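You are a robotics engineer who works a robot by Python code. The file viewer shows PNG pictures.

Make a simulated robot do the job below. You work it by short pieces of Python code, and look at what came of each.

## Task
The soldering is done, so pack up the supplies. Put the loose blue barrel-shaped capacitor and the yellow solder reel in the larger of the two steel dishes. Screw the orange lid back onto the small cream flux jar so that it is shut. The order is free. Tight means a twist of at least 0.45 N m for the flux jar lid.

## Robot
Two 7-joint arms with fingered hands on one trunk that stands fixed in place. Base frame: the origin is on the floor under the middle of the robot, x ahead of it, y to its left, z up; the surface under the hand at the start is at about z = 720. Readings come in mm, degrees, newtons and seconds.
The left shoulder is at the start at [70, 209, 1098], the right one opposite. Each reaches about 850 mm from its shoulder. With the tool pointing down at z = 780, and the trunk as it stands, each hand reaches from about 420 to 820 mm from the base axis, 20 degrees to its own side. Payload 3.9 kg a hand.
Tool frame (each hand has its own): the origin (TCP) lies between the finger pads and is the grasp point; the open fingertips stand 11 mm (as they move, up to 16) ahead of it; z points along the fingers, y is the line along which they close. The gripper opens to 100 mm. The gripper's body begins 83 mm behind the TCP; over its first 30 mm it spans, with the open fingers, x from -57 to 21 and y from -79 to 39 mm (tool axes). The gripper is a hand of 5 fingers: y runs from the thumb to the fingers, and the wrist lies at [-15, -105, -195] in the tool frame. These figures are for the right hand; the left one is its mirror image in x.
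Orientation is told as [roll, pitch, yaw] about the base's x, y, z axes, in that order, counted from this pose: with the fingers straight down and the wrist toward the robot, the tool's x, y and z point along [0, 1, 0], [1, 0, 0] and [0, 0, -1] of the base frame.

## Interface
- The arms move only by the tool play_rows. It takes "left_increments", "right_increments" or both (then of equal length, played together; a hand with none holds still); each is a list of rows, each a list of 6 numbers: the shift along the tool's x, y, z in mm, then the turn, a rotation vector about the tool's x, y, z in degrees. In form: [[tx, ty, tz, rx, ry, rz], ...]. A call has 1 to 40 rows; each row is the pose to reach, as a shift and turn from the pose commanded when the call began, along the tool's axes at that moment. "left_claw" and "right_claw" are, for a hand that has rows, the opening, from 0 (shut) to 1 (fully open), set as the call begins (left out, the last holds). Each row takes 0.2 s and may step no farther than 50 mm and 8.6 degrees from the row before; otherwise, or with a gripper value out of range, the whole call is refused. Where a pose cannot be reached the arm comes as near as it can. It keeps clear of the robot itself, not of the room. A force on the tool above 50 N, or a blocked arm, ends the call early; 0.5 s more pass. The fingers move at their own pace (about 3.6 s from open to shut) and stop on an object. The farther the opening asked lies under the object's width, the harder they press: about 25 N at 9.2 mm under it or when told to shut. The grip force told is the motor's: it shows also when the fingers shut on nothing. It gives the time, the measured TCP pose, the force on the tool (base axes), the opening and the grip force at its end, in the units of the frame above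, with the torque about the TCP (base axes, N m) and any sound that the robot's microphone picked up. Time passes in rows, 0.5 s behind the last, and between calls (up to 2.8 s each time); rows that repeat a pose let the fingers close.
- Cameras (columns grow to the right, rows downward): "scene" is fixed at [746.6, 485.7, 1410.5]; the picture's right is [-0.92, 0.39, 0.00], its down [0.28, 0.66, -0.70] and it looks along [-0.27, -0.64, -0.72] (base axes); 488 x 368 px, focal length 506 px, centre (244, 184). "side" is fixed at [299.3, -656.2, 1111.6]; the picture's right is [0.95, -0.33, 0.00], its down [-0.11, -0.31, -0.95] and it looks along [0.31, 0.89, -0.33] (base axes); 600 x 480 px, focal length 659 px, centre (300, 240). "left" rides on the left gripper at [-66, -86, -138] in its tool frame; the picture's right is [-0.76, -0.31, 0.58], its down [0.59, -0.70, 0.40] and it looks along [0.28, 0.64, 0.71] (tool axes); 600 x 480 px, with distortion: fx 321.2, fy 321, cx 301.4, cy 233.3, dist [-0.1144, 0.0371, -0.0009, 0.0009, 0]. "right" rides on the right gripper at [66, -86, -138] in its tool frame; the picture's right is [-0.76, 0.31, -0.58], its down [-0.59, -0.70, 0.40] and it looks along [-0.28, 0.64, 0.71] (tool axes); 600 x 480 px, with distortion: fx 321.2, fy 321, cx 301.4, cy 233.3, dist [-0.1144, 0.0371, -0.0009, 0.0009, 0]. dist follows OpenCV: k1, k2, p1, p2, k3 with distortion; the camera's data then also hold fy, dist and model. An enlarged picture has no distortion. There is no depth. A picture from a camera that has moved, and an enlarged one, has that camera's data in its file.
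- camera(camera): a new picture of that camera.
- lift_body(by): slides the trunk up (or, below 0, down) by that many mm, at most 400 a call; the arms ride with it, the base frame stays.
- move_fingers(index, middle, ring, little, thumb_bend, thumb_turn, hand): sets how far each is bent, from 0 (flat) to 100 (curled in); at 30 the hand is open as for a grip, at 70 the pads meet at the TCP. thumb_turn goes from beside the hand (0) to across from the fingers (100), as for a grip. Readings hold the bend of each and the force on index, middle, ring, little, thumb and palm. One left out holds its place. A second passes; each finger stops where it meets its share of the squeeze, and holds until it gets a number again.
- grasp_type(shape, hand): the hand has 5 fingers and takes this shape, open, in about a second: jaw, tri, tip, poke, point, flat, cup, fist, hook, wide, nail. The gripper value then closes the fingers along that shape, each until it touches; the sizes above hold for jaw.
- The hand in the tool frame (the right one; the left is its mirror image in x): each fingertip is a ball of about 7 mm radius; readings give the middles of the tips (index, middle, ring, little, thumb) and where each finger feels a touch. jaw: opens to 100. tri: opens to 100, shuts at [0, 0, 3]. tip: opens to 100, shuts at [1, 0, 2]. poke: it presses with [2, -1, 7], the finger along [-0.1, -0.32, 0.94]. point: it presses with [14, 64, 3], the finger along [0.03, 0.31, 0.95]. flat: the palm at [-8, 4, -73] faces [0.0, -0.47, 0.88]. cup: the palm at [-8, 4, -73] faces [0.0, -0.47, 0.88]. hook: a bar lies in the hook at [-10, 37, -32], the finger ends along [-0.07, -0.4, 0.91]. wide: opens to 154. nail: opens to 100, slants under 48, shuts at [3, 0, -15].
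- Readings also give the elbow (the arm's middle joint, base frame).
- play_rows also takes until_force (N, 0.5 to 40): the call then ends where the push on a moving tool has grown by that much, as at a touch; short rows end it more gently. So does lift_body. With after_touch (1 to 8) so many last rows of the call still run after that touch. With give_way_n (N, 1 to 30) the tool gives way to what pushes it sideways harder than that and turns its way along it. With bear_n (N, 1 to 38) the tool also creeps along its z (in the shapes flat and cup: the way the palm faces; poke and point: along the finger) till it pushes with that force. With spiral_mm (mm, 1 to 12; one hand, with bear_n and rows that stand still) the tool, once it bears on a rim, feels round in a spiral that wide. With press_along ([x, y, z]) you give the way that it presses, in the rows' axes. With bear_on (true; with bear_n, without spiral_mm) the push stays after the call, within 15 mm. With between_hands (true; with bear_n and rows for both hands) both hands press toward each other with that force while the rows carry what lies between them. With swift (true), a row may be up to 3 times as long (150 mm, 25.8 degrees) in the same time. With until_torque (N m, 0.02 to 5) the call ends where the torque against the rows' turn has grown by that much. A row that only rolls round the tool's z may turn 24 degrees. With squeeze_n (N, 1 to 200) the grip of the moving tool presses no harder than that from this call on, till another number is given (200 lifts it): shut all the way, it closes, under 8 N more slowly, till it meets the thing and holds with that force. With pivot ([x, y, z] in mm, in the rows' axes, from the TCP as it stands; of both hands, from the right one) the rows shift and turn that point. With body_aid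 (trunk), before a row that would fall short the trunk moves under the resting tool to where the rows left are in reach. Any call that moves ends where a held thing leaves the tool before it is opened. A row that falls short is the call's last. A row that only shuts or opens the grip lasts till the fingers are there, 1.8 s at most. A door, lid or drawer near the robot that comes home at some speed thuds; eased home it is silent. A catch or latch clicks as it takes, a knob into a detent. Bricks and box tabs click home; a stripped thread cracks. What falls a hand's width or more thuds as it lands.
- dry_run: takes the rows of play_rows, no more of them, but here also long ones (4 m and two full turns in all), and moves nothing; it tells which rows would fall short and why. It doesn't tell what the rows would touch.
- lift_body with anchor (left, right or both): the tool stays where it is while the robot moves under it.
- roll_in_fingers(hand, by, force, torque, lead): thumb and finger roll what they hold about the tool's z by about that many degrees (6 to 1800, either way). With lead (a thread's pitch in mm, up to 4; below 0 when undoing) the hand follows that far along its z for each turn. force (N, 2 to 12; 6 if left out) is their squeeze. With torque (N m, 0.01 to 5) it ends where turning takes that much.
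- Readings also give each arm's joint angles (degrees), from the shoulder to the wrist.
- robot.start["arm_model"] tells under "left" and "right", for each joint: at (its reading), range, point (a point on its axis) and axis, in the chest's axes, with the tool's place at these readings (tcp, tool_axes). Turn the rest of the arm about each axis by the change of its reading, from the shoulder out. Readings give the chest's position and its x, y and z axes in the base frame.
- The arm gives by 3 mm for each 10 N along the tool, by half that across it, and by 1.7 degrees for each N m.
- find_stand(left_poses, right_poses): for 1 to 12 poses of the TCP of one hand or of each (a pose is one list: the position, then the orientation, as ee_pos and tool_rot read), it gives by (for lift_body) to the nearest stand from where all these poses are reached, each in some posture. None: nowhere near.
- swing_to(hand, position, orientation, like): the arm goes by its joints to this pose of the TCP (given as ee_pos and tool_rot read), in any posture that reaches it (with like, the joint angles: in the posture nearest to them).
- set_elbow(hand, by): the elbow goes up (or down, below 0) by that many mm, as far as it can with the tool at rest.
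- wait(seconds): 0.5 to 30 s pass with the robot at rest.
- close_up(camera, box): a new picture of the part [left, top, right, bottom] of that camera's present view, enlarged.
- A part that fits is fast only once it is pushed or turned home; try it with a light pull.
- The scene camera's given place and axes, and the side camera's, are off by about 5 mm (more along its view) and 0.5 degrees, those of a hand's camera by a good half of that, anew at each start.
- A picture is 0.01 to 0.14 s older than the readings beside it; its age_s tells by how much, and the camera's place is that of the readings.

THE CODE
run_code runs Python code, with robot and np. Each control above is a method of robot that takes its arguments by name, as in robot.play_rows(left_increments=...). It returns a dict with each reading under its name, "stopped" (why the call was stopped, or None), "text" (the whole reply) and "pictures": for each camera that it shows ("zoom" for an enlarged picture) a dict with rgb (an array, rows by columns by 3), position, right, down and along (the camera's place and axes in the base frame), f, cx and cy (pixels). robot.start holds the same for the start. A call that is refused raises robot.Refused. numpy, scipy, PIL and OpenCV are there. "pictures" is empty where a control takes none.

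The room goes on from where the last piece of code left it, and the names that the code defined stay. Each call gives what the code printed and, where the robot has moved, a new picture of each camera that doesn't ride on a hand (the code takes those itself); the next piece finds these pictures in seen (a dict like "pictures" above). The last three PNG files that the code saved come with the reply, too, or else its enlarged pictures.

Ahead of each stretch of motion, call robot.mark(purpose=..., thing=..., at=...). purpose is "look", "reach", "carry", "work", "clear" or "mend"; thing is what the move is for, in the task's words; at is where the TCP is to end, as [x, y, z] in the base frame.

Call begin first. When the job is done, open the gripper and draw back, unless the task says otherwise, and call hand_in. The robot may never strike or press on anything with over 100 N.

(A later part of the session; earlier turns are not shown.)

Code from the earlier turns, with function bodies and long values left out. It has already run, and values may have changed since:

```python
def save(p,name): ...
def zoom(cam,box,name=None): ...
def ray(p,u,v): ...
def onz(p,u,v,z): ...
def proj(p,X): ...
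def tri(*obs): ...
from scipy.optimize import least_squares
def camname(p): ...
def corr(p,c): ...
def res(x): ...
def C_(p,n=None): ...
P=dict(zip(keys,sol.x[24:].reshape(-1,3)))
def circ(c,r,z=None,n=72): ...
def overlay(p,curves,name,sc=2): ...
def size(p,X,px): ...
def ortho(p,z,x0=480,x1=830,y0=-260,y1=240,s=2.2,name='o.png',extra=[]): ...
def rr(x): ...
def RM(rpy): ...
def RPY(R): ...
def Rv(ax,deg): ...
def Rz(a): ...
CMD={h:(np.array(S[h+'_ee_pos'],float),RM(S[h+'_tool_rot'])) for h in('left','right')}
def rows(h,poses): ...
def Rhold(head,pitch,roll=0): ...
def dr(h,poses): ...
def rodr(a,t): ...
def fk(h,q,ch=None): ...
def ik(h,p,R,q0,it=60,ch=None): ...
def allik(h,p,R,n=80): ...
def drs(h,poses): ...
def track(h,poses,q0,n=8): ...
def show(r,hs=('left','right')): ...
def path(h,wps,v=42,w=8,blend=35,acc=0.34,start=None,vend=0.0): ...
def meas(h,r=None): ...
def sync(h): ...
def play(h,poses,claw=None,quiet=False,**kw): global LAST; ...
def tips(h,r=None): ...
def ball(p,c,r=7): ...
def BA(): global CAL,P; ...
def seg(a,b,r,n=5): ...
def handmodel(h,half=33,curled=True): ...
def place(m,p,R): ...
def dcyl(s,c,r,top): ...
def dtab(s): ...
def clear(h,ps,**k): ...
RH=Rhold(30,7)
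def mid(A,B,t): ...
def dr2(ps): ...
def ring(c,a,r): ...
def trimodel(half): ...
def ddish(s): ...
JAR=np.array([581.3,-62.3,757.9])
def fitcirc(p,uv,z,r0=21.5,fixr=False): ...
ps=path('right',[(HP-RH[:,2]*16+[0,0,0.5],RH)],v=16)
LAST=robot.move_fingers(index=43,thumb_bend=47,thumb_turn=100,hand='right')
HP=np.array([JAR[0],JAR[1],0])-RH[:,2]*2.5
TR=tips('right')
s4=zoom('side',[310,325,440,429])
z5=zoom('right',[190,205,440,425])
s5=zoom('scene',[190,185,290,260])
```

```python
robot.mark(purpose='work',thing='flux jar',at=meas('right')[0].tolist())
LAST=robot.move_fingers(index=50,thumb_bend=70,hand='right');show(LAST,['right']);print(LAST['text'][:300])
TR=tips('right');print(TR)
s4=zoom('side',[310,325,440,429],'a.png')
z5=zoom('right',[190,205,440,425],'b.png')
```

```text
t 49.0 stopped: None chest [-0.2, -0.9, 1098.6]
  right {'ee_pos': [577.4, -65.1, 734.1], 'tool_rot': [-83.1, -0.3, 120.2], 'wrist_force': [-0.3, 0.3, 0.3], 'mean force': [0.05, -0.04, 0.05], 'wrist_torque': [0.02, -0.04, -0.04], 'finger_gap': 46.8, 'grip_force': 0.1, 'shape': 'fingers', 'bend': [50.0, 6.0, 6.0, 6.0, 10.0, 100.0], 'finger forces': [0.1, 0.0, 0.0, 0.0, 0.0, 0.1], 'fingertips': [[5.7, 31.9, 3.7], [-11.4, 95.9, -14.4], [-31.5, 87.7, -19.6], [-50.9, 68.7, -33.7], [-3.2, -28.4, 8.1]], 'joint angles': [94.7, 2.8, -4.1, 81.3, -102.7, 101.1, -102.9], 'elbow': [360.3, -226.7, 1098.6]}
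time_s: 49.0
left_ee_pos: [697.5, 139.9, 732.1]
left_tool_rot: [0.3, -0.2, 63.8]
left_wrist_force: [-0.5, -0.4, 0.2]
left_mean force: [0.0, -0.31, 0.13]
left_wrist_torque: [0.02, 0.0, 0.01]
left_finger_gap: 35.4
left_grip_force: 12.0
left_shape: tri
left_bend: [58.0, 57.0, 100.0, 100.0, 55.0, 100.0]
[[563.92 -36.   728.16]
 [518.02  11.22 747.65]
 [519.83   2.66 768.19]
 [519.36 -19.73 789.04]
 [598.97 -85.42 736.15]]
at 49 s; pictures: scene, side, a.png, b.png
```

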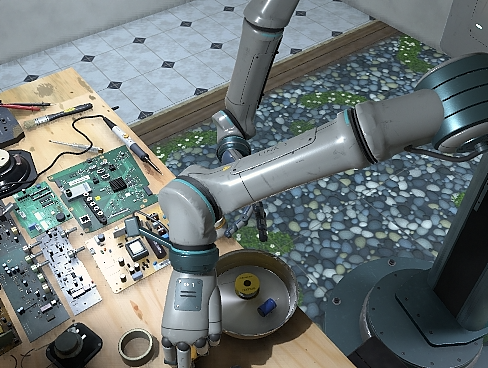

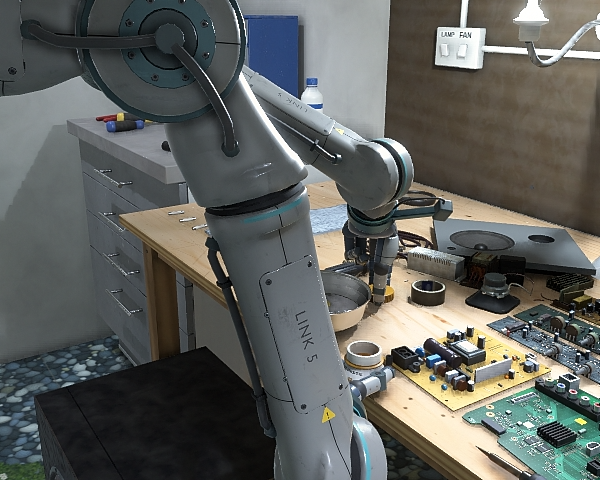

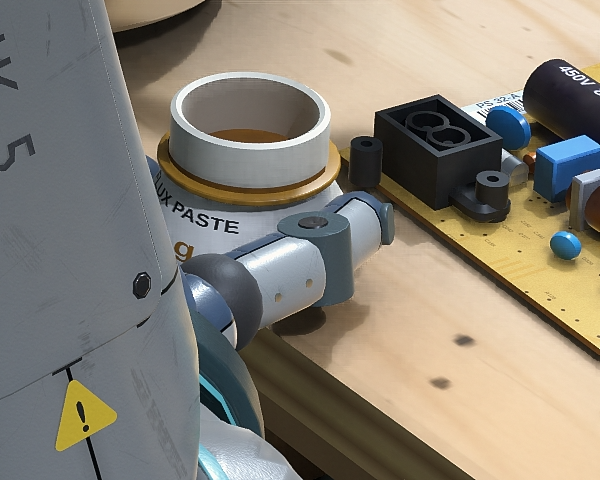

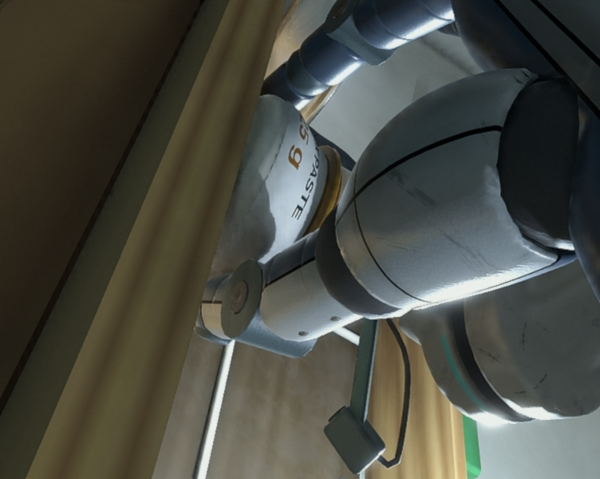

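```python
LAST=robot.move_fingers(thumb_bend=62,thumb_turn=96,hand='right');show(LAST,['right'])
TR=tips('right');print(TR)
s4=zoom('side',[310,325,440,429],'a.png')
z5=zoom('right',[190,205,440,425],'b.png')
```

```text
t 50.0 stopped: None chest [-0.2, -0.9, 1098.6]
  right {'ee_pos': [577.5, -65.1, 734.1], 'tool_rot': [-83.1, -0.3, 120.2], 'wrist_force': [-0.4, -0.5, 0.4], 'mean force': [-0.25, 0.2, 0.12], 'wrist_torque': [0.04, 0.0, 0.02], 'finger_gap': 59.7, 'grip_force': 0.0, 'shape': 'fingers', 'bend': [50.0, 6.0, 6.0, 6.0, 10.0, 100.0], 'finger forces': [0.1, 0.1, 0.1, 0.0, 0.0, 0.0], 'fingertips': [[5.7, 31.9, 3.7], [-11.4, 95.9, -14.4], [-31.5, 87.7, -19.6], [-50.9, 68.7, -33.7], [2.4, -42.1, 6.9]], 'joint angles': [94.7, 2.8, -4.1, 81.3, -102.7, 101.1, -102.9], 'elbow': [360.3, -226.7, 1098.6]}
[[564.02 -36.   728.16]
 [518.12  11.22 747.65]
 [519.93   2.66 768.19]
 [519.46 -19.73 789.04]
 [604.34 -98.17 730.67]]
at 50 s; pictures: scene, side, a.png, b.png
```

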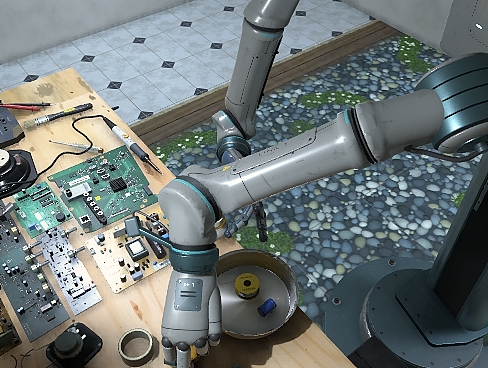

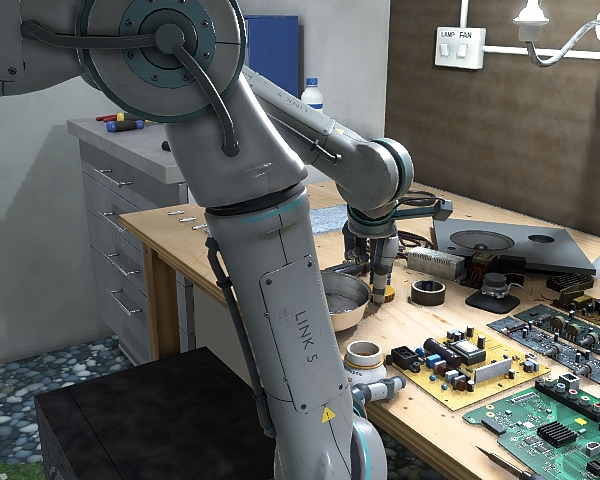

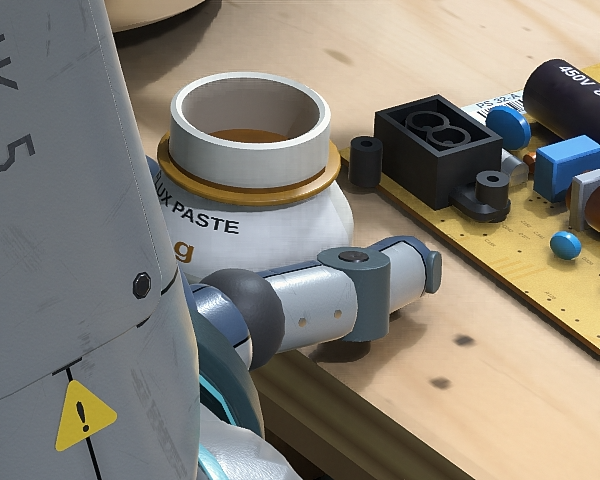

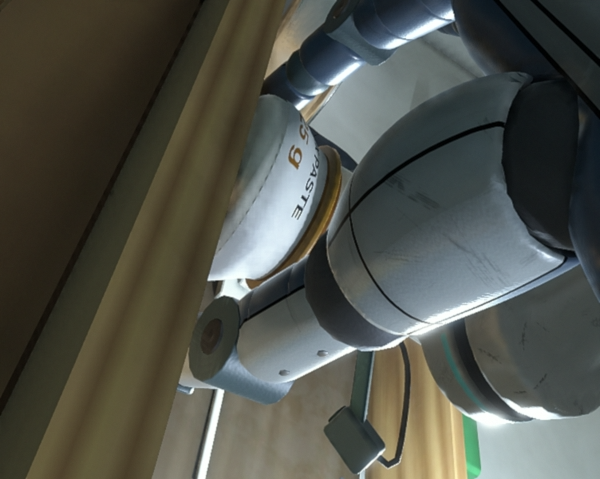

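```python
LAST=robot.move_fingers(index=66,thumb_bend=92,thumb_turn=95,hand='right');show(LAST,['right'])
TR=tips('right');print(TR)
s4=zoom('side',[310,325,440,429],'a.png')
z5=zoom('right',[190,205,440,425],'b.png')
```

```text
t 51.3 stopped: None chest [-0.5, -0.9, 1098.6]
  right {'ee_pos': [578.5, -65.1, 735.5], 'tool_rot': [-83.3, -0.3, 120.1], 'wrist_force': [0.4, -0.3, 2.2], 'mean force': [0.25, 0.14, 1.01], 'wrist_torque': [0.02, -0.02, 0.04], 'finger_gap': 41.9, 'grip_force': 18.3, 'shape': 'fingers', 'bend': [47.0, 6.0, 6.0, 6.0, 0.0, 100.0], 'finger forces': [18.4, 0.0, 0.0, 0.0, 18.9, 0.0], 'fingertips': [[7.3, 32.9, 4.4], [-11.4, 95.9, -14.4], [-31.5, 87.7, -19.6], [-50.9, 68.7, -33.7], [6.1, -23.1, 7.3]], 'touch': [[7.2, 29.1, 3.5], None, None, None, [8.7, -20.0, 7.4]], 'joint angles': [94.8, 2.8, -4.1, 81.3, -102.7, 101.1, -102.9], 'elbow': [360.3, -226.7, 1098.6]}
[[565.02 -34.84 727.91]
 [519.22  11.3  749.  ]
 [520.94   2.7  769.53]
 [520.37 -19.72 790.34]
 [595.72 -81.77 728.47]]
at 51 s; pictures: scene, side, a.png, b.png
```

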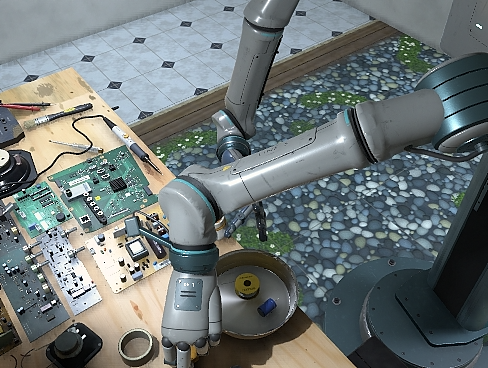

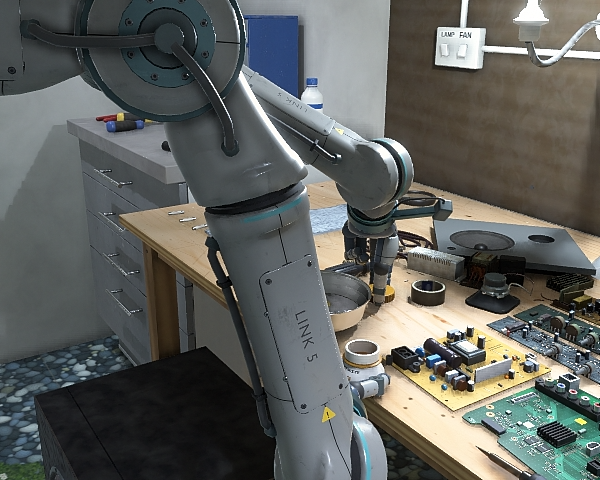

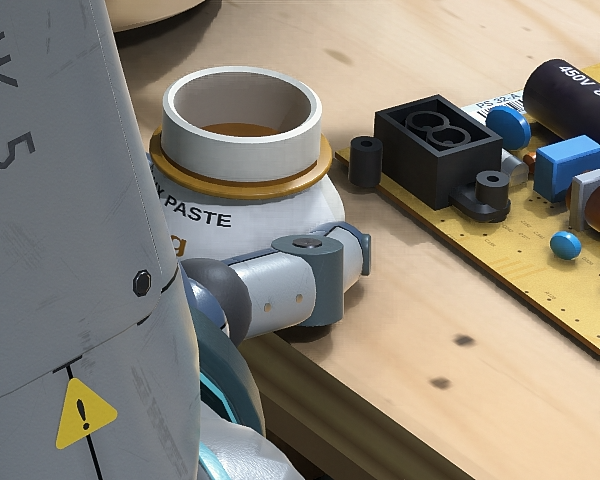

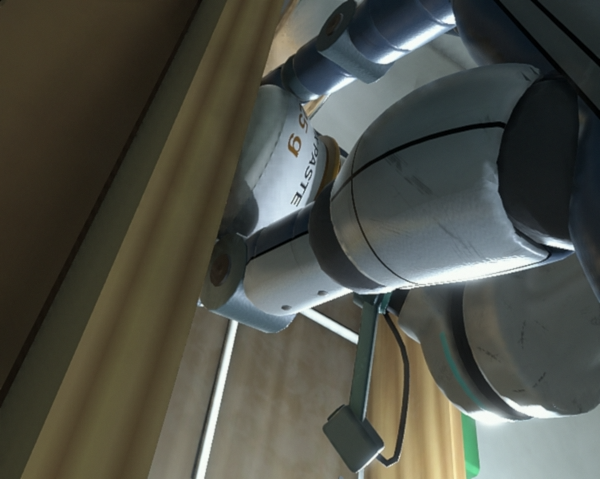

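```python
j0=onz(C_(s4),250.5,108,757.9);j1=onz(C_(s4),242,102.5,757.9);print(j0,j1,j1-j0)
JAR2=JAR+(j1-j0);print(JAR2)
sr=place(handmodel('right',half=28,curled=False),*meas('right'))
def dh(p,R,half=26):
    s=place(trimodel(half),p,R);D=np.linalg.norm(s[:,None,:3]-sr[None,:,:3],axis=2)-s[:,3,None]-sr[None,:,3];i=np.unravel_index(D.argmin(),D.shape);return round(float(D.min()),1),int(i[0]),int(i[1])
for yaw in range(64,-130,-12):
    p=JAR2+[0,0,1.5];print(yaw,dh(p,RM([0,0,yaw])),dh(p,RM([0,0,yaw]),33),ddish(place(trimodel(33),p,RM([0,0,yaw]))))
sync('left');p0=CMD['left'][0];Rl=RM([0,0,64])
ps=path('left',[(p0+[0,0,64],Rl),(JAR2+Rl[:,1]*2+[0,0,42],Rl),(JAR2+Rl[:,1]*2+[0,0,24],Rl)],blend=24,v=36)
print(len(ps),drs('left',ps),[float(ddish(np.r_[place(trimodel(26),p,R),[[*(p+R@[22,-2,10]),3]]])[0]) for p,R in ps])
```

```text
[581.62 -62.18 757.9 ] [580.79 -59.02 757.9 ] [-0.83  3.17  0.  ]
[580.47 -59.13 757.9 ]
64 (11.4, 13, 0) (11.9, 26, 16) (np.float64(38.5), 16)
52 (14.9, 13, 0) (17.1, 26, 16) (np.float64(41.6), 16)
40 (17.0, 39, 50) (14.1, 39, 50) (np.float64(44.8), 48)
28 (11.4, 39, 49) (8.9, 39, 49) (np.float64(45.9), 63)
16 (8.3, 39, 41) (5.7, 39, 41) (np.float64(46.6), 63)
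4 (7.4, 39, 41) (4.8, 39, 41) (np.float64(49.4), 63)
-8 (8.2, 39, 42) (5.5, 39, 43) (np.float64(54.1), 63)
-20 (7.2, 26, 2) (7.2, 26, 2) (np.float64(57.9), 67)
-32 (5.8, 0, 10) (6.4, 0, 10) (np.float64(58.0), 68)
-44 (4.9, 0, 10) (4.6, 0, 10) (np.float64(49.9), 31)
-56 (5.4, 26, 0) (3.9, 0, 12) (np.float64(43.0), 31)
-68 (5.9, 26, 0) (3.4, 0, 15) (np.float64(37.6), 31)
-80 (5.0, 13, 10) (4.1, 13, 11) (np.float64(34.3), 31)
-92 (5.3, 13, 11) (3.7, 13, 15) (np.float64(33.4), 31)
-104 (6.7, 13, 12) (3.8, 13, 15) (np.float64(35.0), 31)
-116 (8.6, 13, 15) (6.6, 13, 16) (np.float64(38.8), 31)
-128 (11.8, 13, 15) (10.1, 13, 16) (np.float64(44.6), 31)
12 every row is in reach [15.2, 19.0, 29.2, 22.9, 25.7, 25.9, 24.5, 28.7, 40.4, 52.0, 51.1, 49.5]
at 51 s; pictures: scene, side
```

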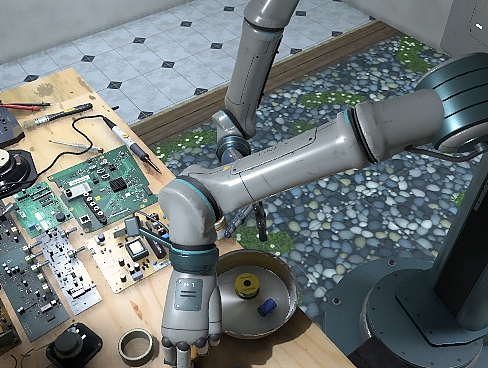

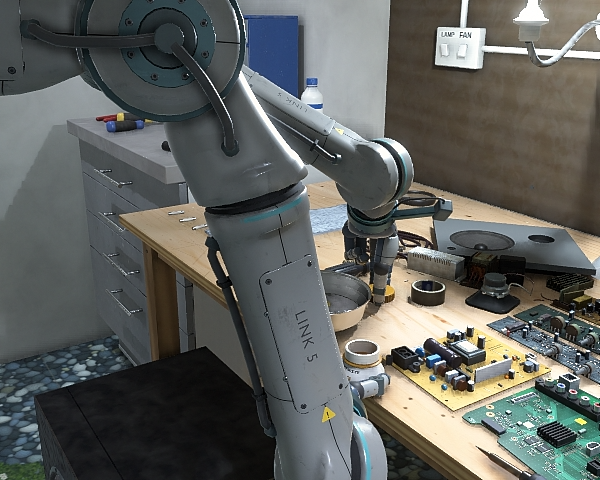

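```python
robot.mark(purpose='carry',thing='orange lid',at=(JAR2+[0,0,6]).tolist())
r=play('left',ps,quiet=True);show(r)
L5=robot.camera(camera='left')['pictures']['left']
h5=zoom('left',[240,230,420,374]);s5=zoom('side',[315,305,415,385]);c5=zoom('scene',[172,170,256,234])
pL,RL=meas('left');lc=pL+RL@[0,-2,0.3]
cv=[circ(JAR2,19),circ(JAR2,22.3,745),circ(lc,22),circ(lc-[0,0,11.7],22)]
overlay(C_(h5,'left'),cv,'a.png');overlay(C_(s5),cv,'b.png');overlay(C_(c5),cv,'c.png')
```

```text
t 54.1 stopped: None chest [-0.4, -1.0, 1098.7]
  left {'ee_pos': [581.9, -58.0, 783.1], 'tool_rot': [0.1, 0.2, 63.9], 'wrist_force': [-0.3, -0.5, -0.1], 'wrist_torque': [-0.04, 0.01, -0.03], 'finger_gap': 35.0, 'grip_force': 14.1, 'shape': 'tri', 'bend': [58.0, 58.0, 100.0, 100.0, 55.0, 100.0], 'finger forces': [6.3, 7.6, 0.0, 0.0, 13.1, 0.0], 'fingertips': [[-9.1, 22.2, 4.0], [8.5, 22.1, 2.8], [22.2, -18.9, -54.1], [31.5, -17.3, -62.5], [0.3, -29.1, 2.8]], 'touch': [[-7.1, 18.4, 2.8], [7.3, 18.3, 2.5], None, None, [-0.8, -23.7, 2.0]], 'joint angles': [102.8, -21.8, 38.8, 52.6, -43.6, -95.4, 158.2], 'elbow': [327.9, 83.8, 1134.0]}
  right {'ee_pos': [578.3, -65.0, 735.3], 'tool_rot': [-83.1, -0.4, 120.3], 'wrist_force': [-1.0, 0.3, 2.7], 'wrist_torque': [0.05, 0.01, 0.0], 'finger_gap': 41.5, 'grip_force': 20.8, 'shape': 'fingers', 'bend': [45.0, 6.0, 6.0, 6.0, 0.0, 100.0], 'finger forces': [21.3, 0.1, 0.0, 0.0, 20.9, 0.0], 'fingertips': [[5.6, 36.9, 3.9], [-11.4, 95.9, -14.4], [-31.5, 87.7, -19.6], [-50.9, 68.7, -33.7], [6.1, -19.7, 6.3]], 'touch': [[8.1, 33.2, 1.7], None, None, None, [7.4, -14.3, 6.7]], 'joint angles': [94.7, 2.8, -4.1, 81.3, -102.8, 101.1, -102.8], 'elbow': [360.3, -226.7, 1098.6]}
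  * left joints allow a turn about the tool's z of [100.0, -10.0]
at 54 s; pictures: scene, side, a.png, b.png, c.png
```

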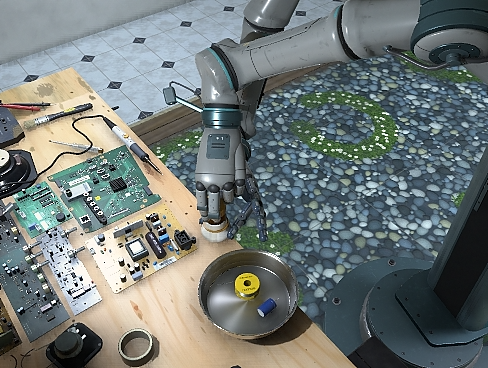

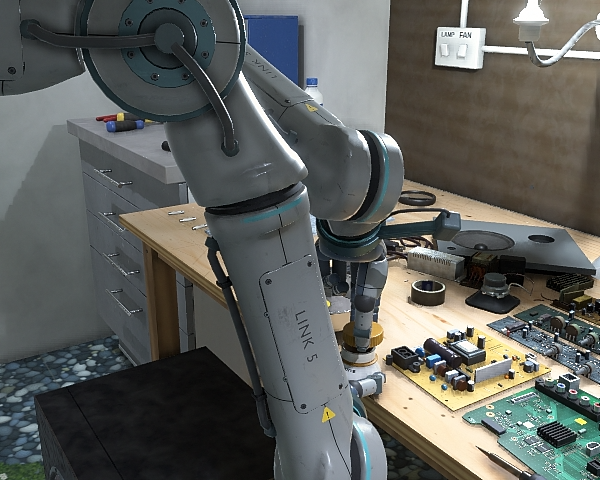

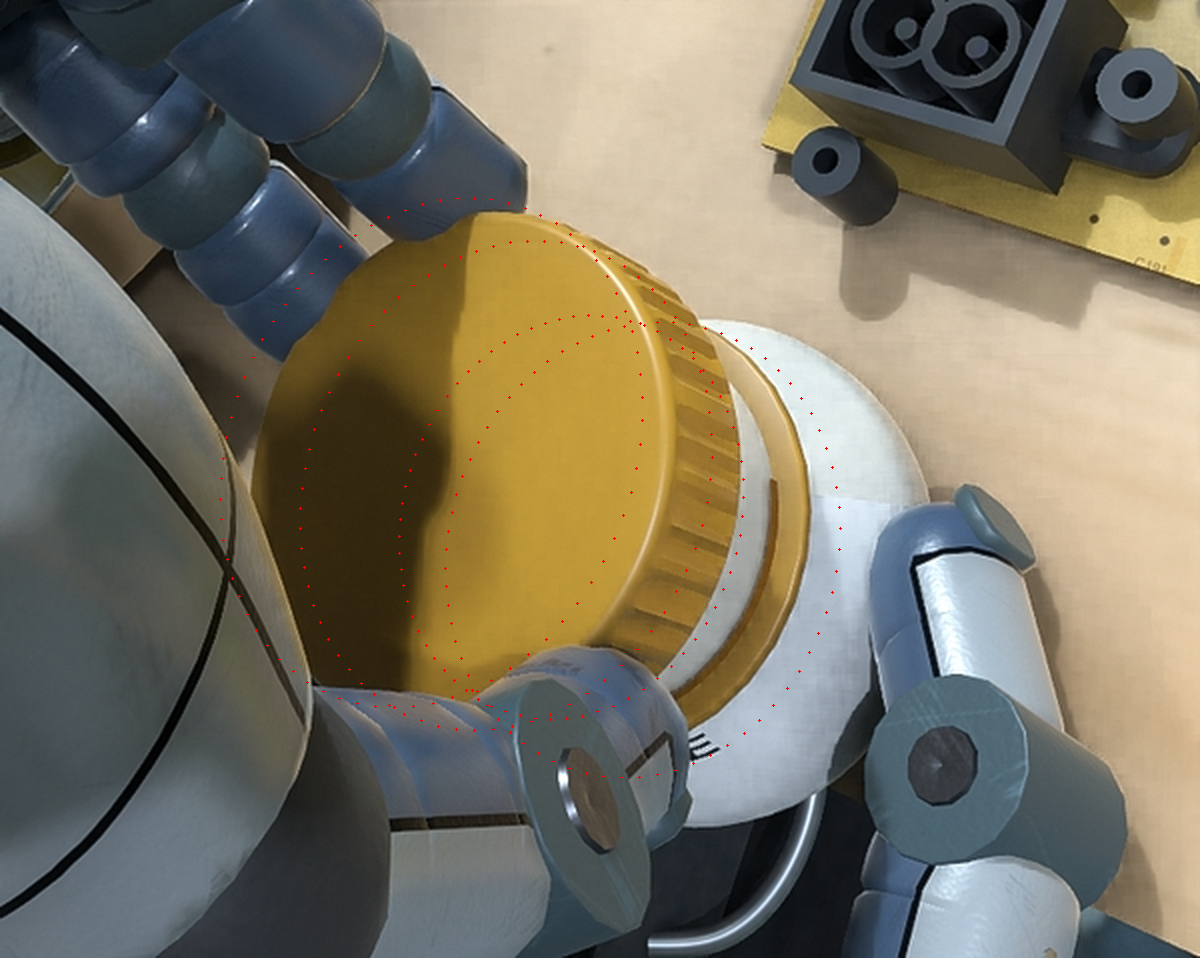

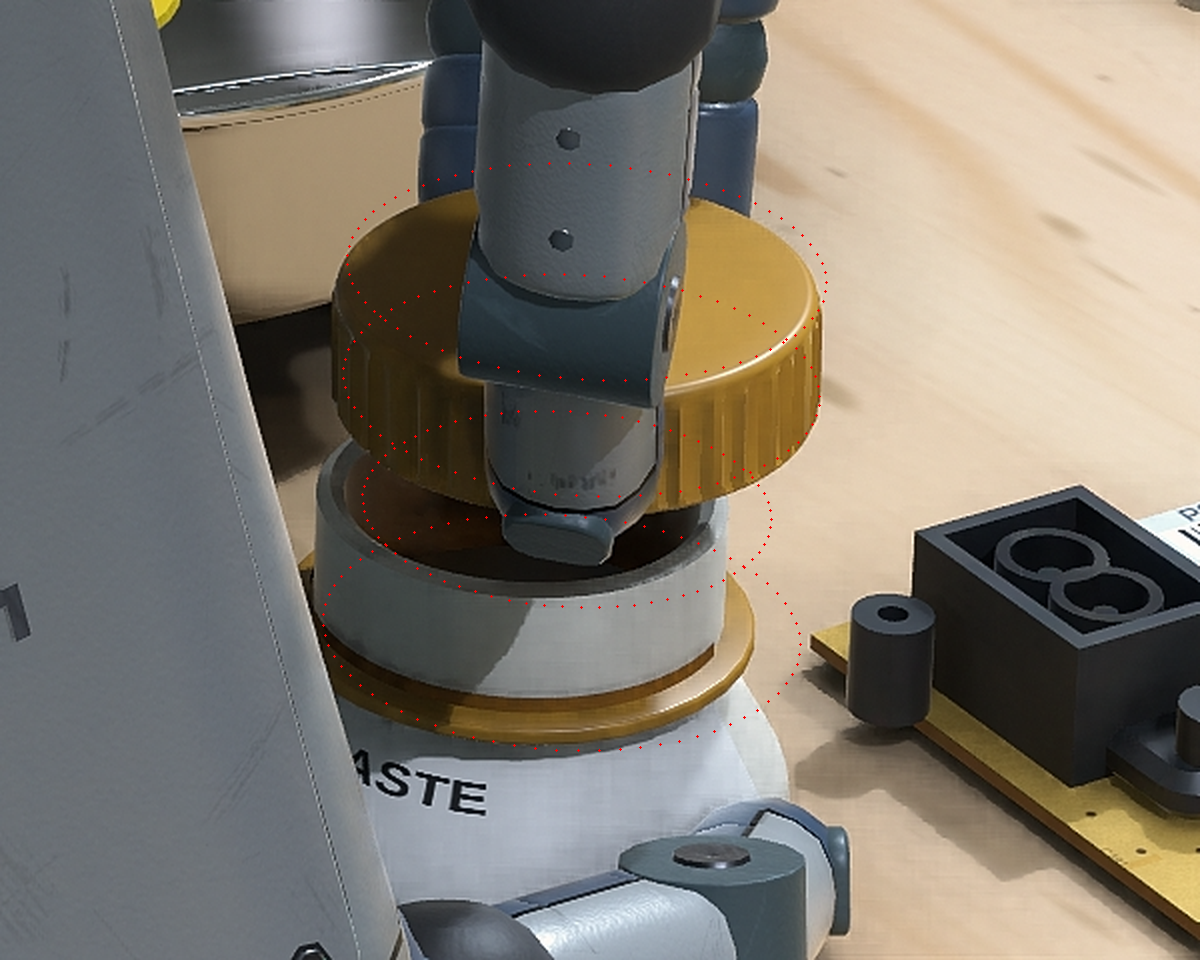

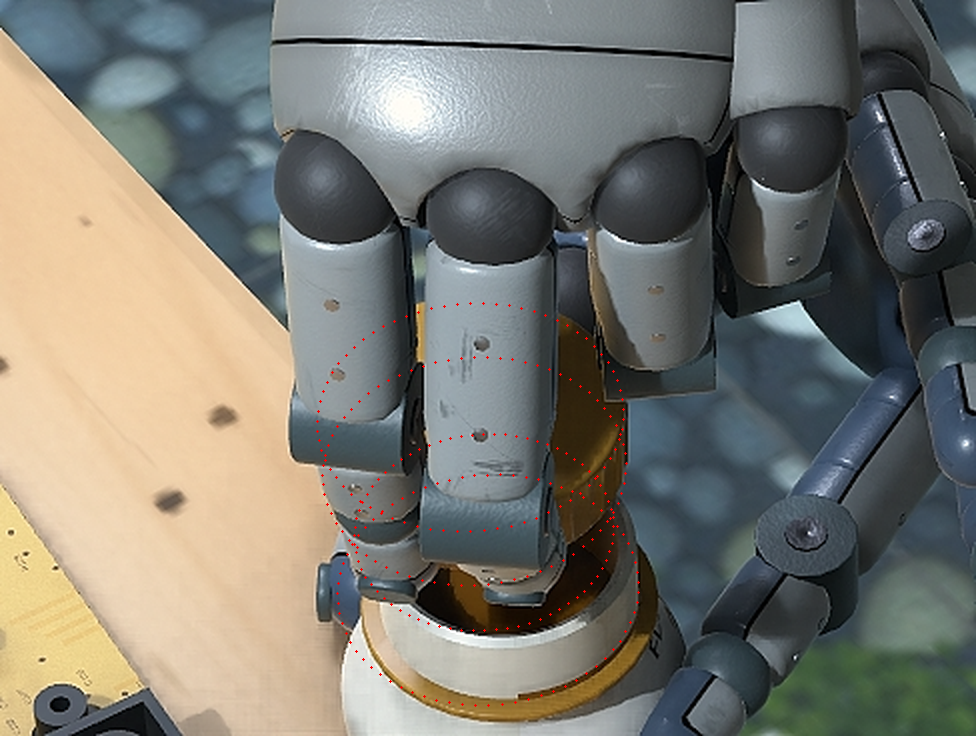

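```python
LAST=robot.wait(seconds=1.0);show(LAST,['right'])
s6=zoom('side',[315,305,415,385]);overlay(C_(s6),cv,'b.png')
```

```text
t 55.1 stopped: None chest [-0.4, -0.9, 1098.6]
  right {'ee_pos': [578.3, -65.0, 735.3], 'tool_rot': [-83.1, -0.2, 120.2], 'wrist_force': [0.2, -0.8, 2.7], 'mean force': [0.34, -0.37, 2.4], 'wrist_torque': [0.03, 0.01, 0.01], 'finger_gap': 41.5, 'grip_force': 20.8, 'shape': 'fingers', 'bend': [45.0, 6.0, 6.0, 6.0, 0.0, 100.0], 'finger forces': [21.3, 0.0, 0.1, 0.1, 20.9, 0.0], 'fingertips': [[5.6, 36.9, 3.9], [-11.4, 95.9, -14.4], [-31.5, 87.7, -19.6], [-50.9, 68.7, -33.7], [6.1, -19.7, 6.3]], 'touch': [[7.8, 32.4, 2.0], None, None, None, [6.5, -15.2, 7.0]], 'joint angles': [94.7, 2.8, -4.1, 81.3, -102.8, 101.1, -102.8], 'elbow': [360.3, -226.7, 1098.6]}
at 55 s; pictures: scene, side, b.png
```

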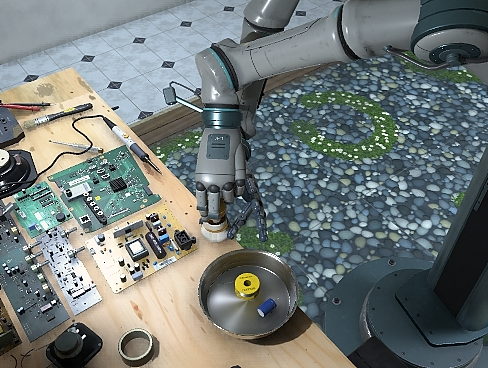

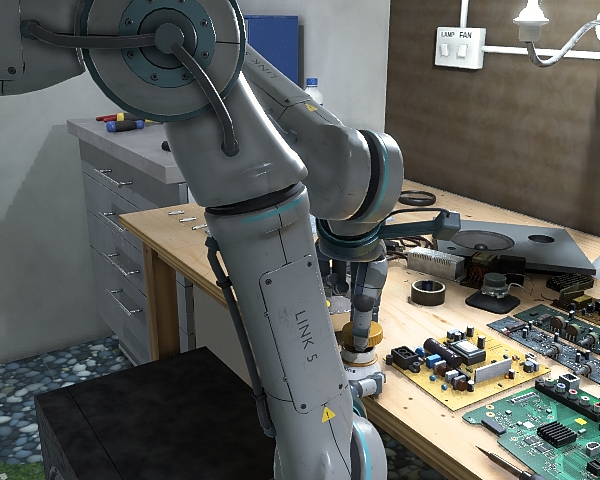

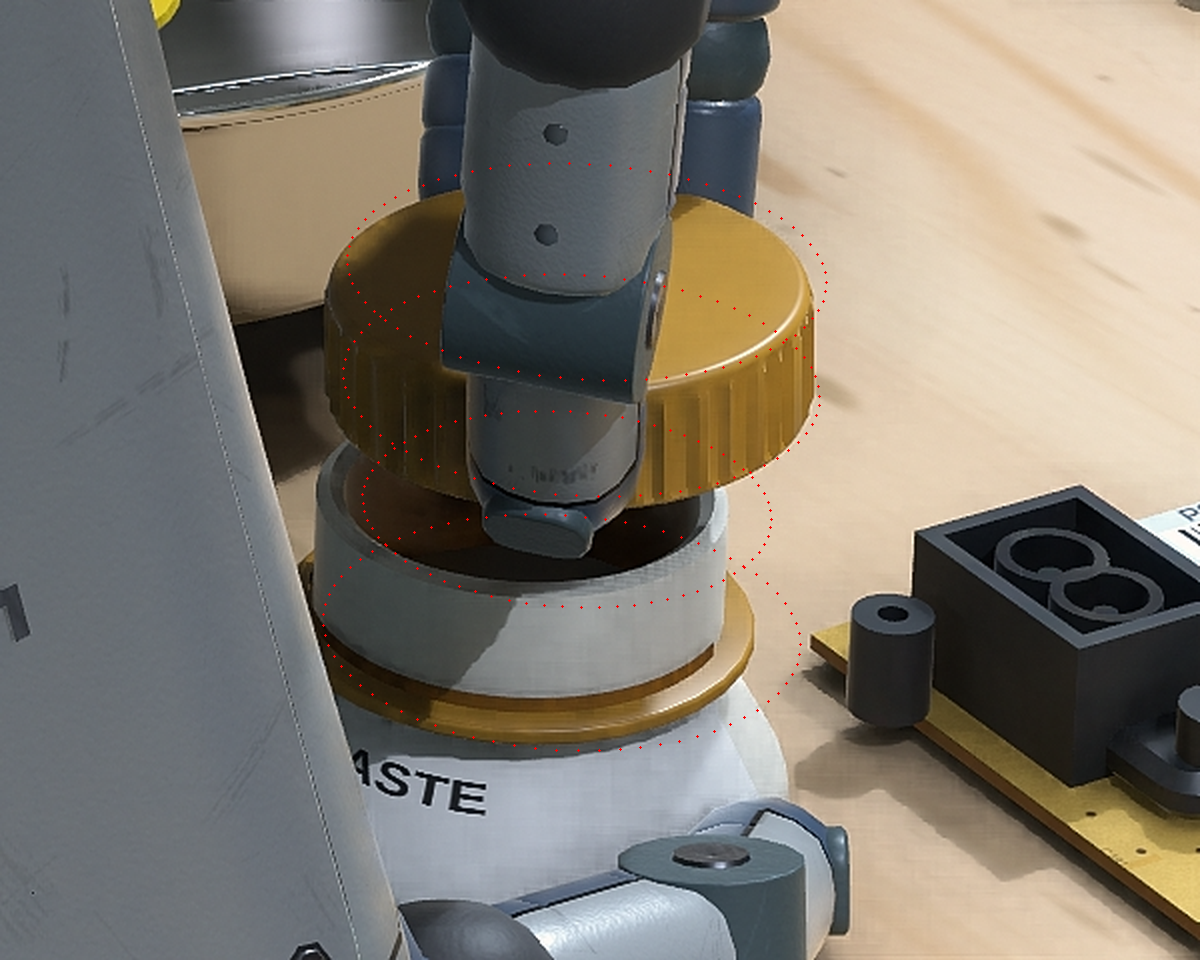

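```python
show(LAST,['left'])
h6=zoom('left',[240,230,420,374]);c6=zoom('scene',[172,190,256,254])
JAR3=np.array([578.0,-54.6,757.9]);lc=np.array([579.8,-60.6,781.8])
cv=[circ(JAR3,19),circ(JAR3,22.3,745),circ(lc,22),circ(lc-[0,0,11.7],22)]
overlay(C_(h6,'left'),cv+[np.array([P['post1'],P['post2']])],'a.png');overlay(C_(s6),cv+[np.array([P['post1']])],'b.png');overlay(C_(c6),cv+[np.array([P['post1'],P['k1']])],'c.png')
```

```text
t 55.1 stopped: None chest [-0.4, -0.9, 1098.6]
  left {'ee_pos': [582.0, -57.9, 783.2], 'tool_rot': [0.1, 0.2, 63.9], 'wrist_force': [-0.4, 0.2, -0.3], 'mean force': [-0.07, 0.37, 0.32], 'wrist_torque': [-0.01, 0.02, 0.01], 'finger_gap': 34.5, 'grip_force': 14.0, 'shape': 'tri', 'bend': [58.0, 58.0, 100.0, 100.0, 55.0, 100.0], 'finger forces': [6.1, 7.5, 0.1, 0.0, 13.1, 0.0], 'fingertips': [[-9.1, 22.2, 4.0], [9.0, 23.2, 4.8], [22.2, -18.9, -54.1], [31.5, -17.3, -62.5], [1.1, -29.2, 2.4]], 'touch': [[-7.0, 18.3, 3.1], [7.5, 18.1, 2.9], None, None, [1.1, -23.8, 2.7]], 'joint angles': [102.9, -21.8, 38.8, 52.7, -43.6, -95.3, 158.2], 'elbow': [330.6, 83.4, 1136.9]}
at 55 s; pictures: a.png, b.png, c.png
```

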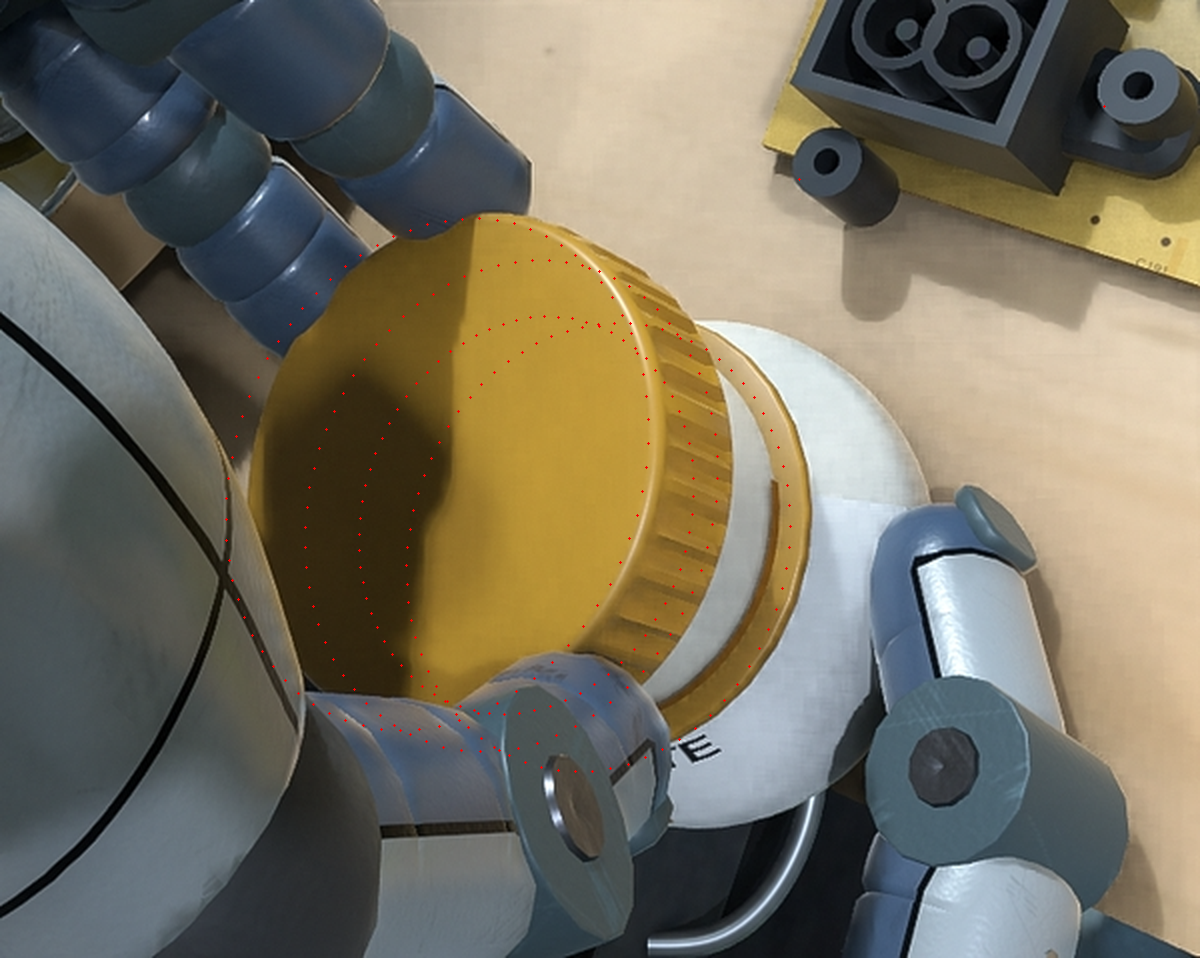

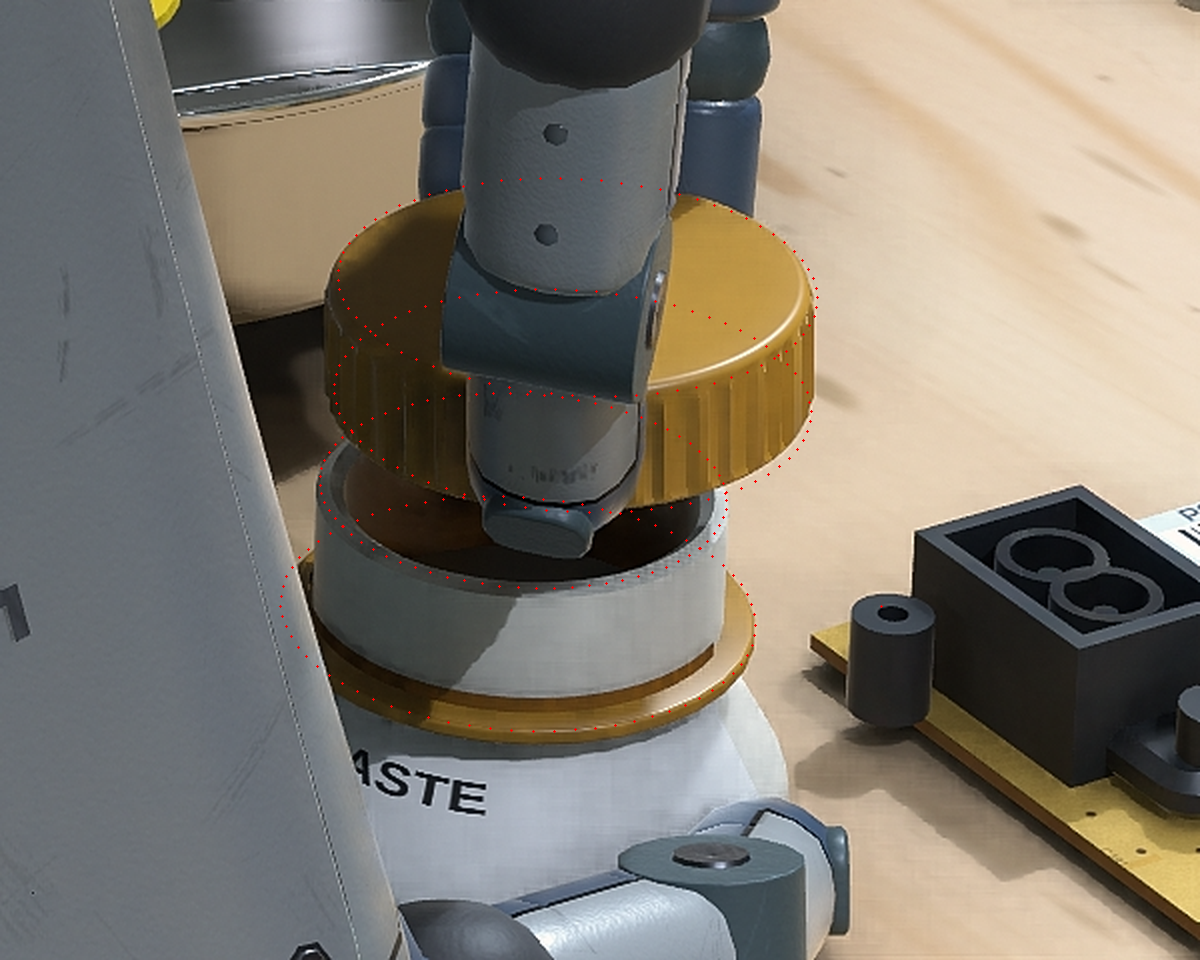

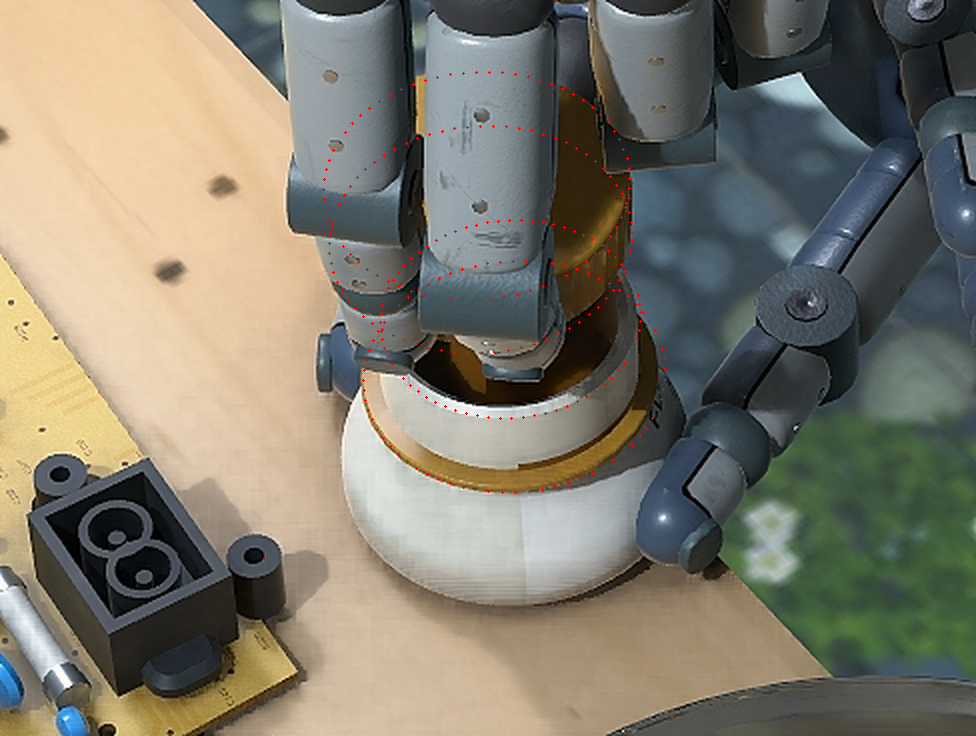

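```python
def circ3(c,n,r,N=360):
    n=np.asarray(n,float);n=n/np.linalg.norm(n);u=np.cross([0,1,0],n);u/=np.linalg.norm(u);v=np.cross(n,u);t=np.linspace(0,2*np.pi,N)[:,None];return c+r*(u*np.cos(t)+v*np.sin(t))
def cres(p,uv,c,n,r):
    n=np.asarray(n,float);n=n/np.linalg.norm(n);out=[]
    q=proj(p,circ3(c,n,r,721))
    for x in uv:
        i=min(np.linalg.norm(q-x,axis=1).argmin(),719);t=q[i+1]-q[i];t/=np.linalg.norm(t);d=x-q[i];out.append(d[0]*t[1]-d[1]*t[0])
    return out
D=[(C_(s6),dict(top=[(803,295),(790,330),(745,362),(690,381),(650,388),(450,192),(400,208),(350,246),(700,198),(760,222)],bot=[(812,410),(790,450),(740,482),(680,501),(640,506),(460,498),(410,482),(360,452),(330,412),(324,375)],rim=[(317,490),(345,543),(420,580),(520,594),(620,588),(700,553),(728,505)])),
(C_(h6,'left'),dict(top=[(560,240),(610,278),(640,330),(656,420),(650,490),(628,565),(590,630),(400,238),(330,298),(285,358),(258,430),(250,475)],bot=[(695,322),(722,380),(733,450),(725,525),(700,598),(655,672)],col=[(715,332),(770,378),(800,440),(810,510),(797,600),(760,675),(700,728)])),
(C_(c6),dict(top=[(620,215),(600,250),(560,277),(560,87),(420,75)],bot=[(610,285),(570,315)],rim=[(385,350),(420,393),(510,418),(590,393),(632,340),(636,315)],col=[(363,390),(420,467),(510,492),(610,458),(657,380)]))]
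def rs(x):
    J=np.r_[x[:2],757.4];L=x[2:5];n=np.r_[x[5:7],1];n=n/np.linalg.norm(n);off=x[7:13].reshape(3,2);H=x[13];r=list(off[0]/1.5)+list(off[1]/10)+list(off[2]/1.5)+[(H-11.5)/.5]
    for (p,d),o in zip(D,off):
        for k,uv in d.items():
            uv=np.array(uv)/2-o
            r+=cres(p,uv,*{'top':(L,n,21.4),'bot':(L-n*H,n,22.2),'rim':(J,[0,0,1],19),'col':(J-[0,0,13],[0,0,1],22.3)}[k])
    return r
s=least_squares(rs,[577.7,-55.2,579.3,-60.9,782,0,0,0,0,7,-4,0,0,11.5],diff_step=None,x_scale=[1,1,1,1,1,.03,.03,3,3,3,3,3,3,1]);print(s.x,np.std(s.fun),'tilt',np.degrees(s.x[5:7]))
FIT=s.x.copy();pL,RL=meas('left');print('lid in tool',RL.T@(FIT[2:5]-pL),CMD['left'][0])
```

```text
[577.75 -55.34 578.92 -61.53 782.08  -0.04   0.    -1.79  -1.25   7.78
  -9.06  -1.2    0.23  11.2 ] 1.2141897512692426 tilt [-2.18  0.11]
lid in tool [ 1.16 -4.61  1.13] [581.34 -57.34 781.9 ]
at 55 s; pictures: none, as the robot has not moved
```

```python
CMD['left']=((CMD['left'][0]+pL)/2,RM([0.05,0.1,64]))
pc,Rc=CMD['left'];LT=Rc.T@(FIT[2:5]-pc);print(LT)
JAX=np.array([FIT[0],FIT[1],0.])
Rn=Rv([0,1,0],2.0)@Rc
def lidpose(z,R): return (JAX+[0,0,z]-R@LT,R)
ps=path('left',[lidpose(774,Rn),lidpose(760,Rn)],v=3.5,blend=2,acc=.6)
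robot.mark(purpose='carry',thing='orange lid',at=lidpose(764,Rn)[0].tolist())
r=play('left',ps,until_force=3,quiet=True);show(r)
pL,RL=meas('left');lc=pL+RL@LT;print(lc)
def look3():
    global h7,s7,c7
    h7=zoom('left',[240,230,420,374],'a.png');s7=zoom('side',[315,310,415,390],'b.png');c7=zoom('scene',[172,185,256,249],'c.png')
look3()
```

```text
[ 0.76 -4.72  0.47]
t 57.2 stopped: stopped in row 8 (left hand): the force on the tool changed by as much as was asked; the commanded pose now lies on the row's line, as far along as the tool got chest [-1.1, 0.1, 1099.1]
  left {'ee_pos': [580.4, -52.9, 769.9], 'tool_rot': [1.8, 0.9, 64.4], 'wrist_force': [0.1, 0.0, 0.7], 'wrist_torque': [0.04, -0.01, 0.0], 'finger_gap': 35.3, 'grip_force': 14.1, 'shape': 'tri', 'bend': [59.0, 58.0, 100.0, 100.0, 55.0, 100.0], 'finger forces': [6.5, 7.7, 0.1, 0.0, 13.6, 0.0], 'fingertips': [[-8.6, 20.9, 4.0], [9.4, 21.7, 2.7], [22.2, -18.9, -54.1], [31.5, -17.3, -62.5], [0.0, -29.6, 3.0]], 'touch': [[-7.0, 16.4, 2.5], [8.0, 17.8, 3.0], None, None, [-0.8, -25.3, 3.2]], 'joint angles': [100.4, -22.0, 37.7, 50.1, -42.6, -95.6, 156.5], 'elbow': [331.6, 83.3, 1123.5]}
  right {'ee_pos': [578.2, -64.9, 735.3], 'tool_rot': [-83.1, -0.2, 120.2], 'wrist_force': [0.5, 0.1, 2.3], 'wrist_torque': [0.0, -0.02, -0.02], 'finger_gap': 41.5, 'grip_force': 21.2, 'shape': 'fingers', 'bend': [45.0, 6.0, 6.0, 6.0, 0.0, 100.0], 'finger forces': [21.1, 0.0, 0.0, 0.1, 20.9, 0.1], 'fingertips': [[5.6, 36.9, 3.9], [-11.4, 95.9, -14.4], [-31.5, 87.7, -19.6], [-50.9, 68.7, -33.7], [6.1, -19.7, 6.3]], 'touch': [[7.6, 32.4, 1.9], None, None, None, [7.9, -14.9, 6.9]], 'joint angles': [94.7, 2.8, -4.1, 81.3, -102.7, 101.1, -102.8], 'elbow': [360.3, -226.7, 1098.6]}
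  * left joints allow a turn about the tool's z of [100.0, -10.0]
  * stopped in row 8 (left hand) the force on the tool changed by as much as was asked; the commanded pose now lies on the row's line, as far along as the tool got
[577.66 -56.83 769.52]
at 57 s; pictures: scene, side, a.png, b.png, c.png
```

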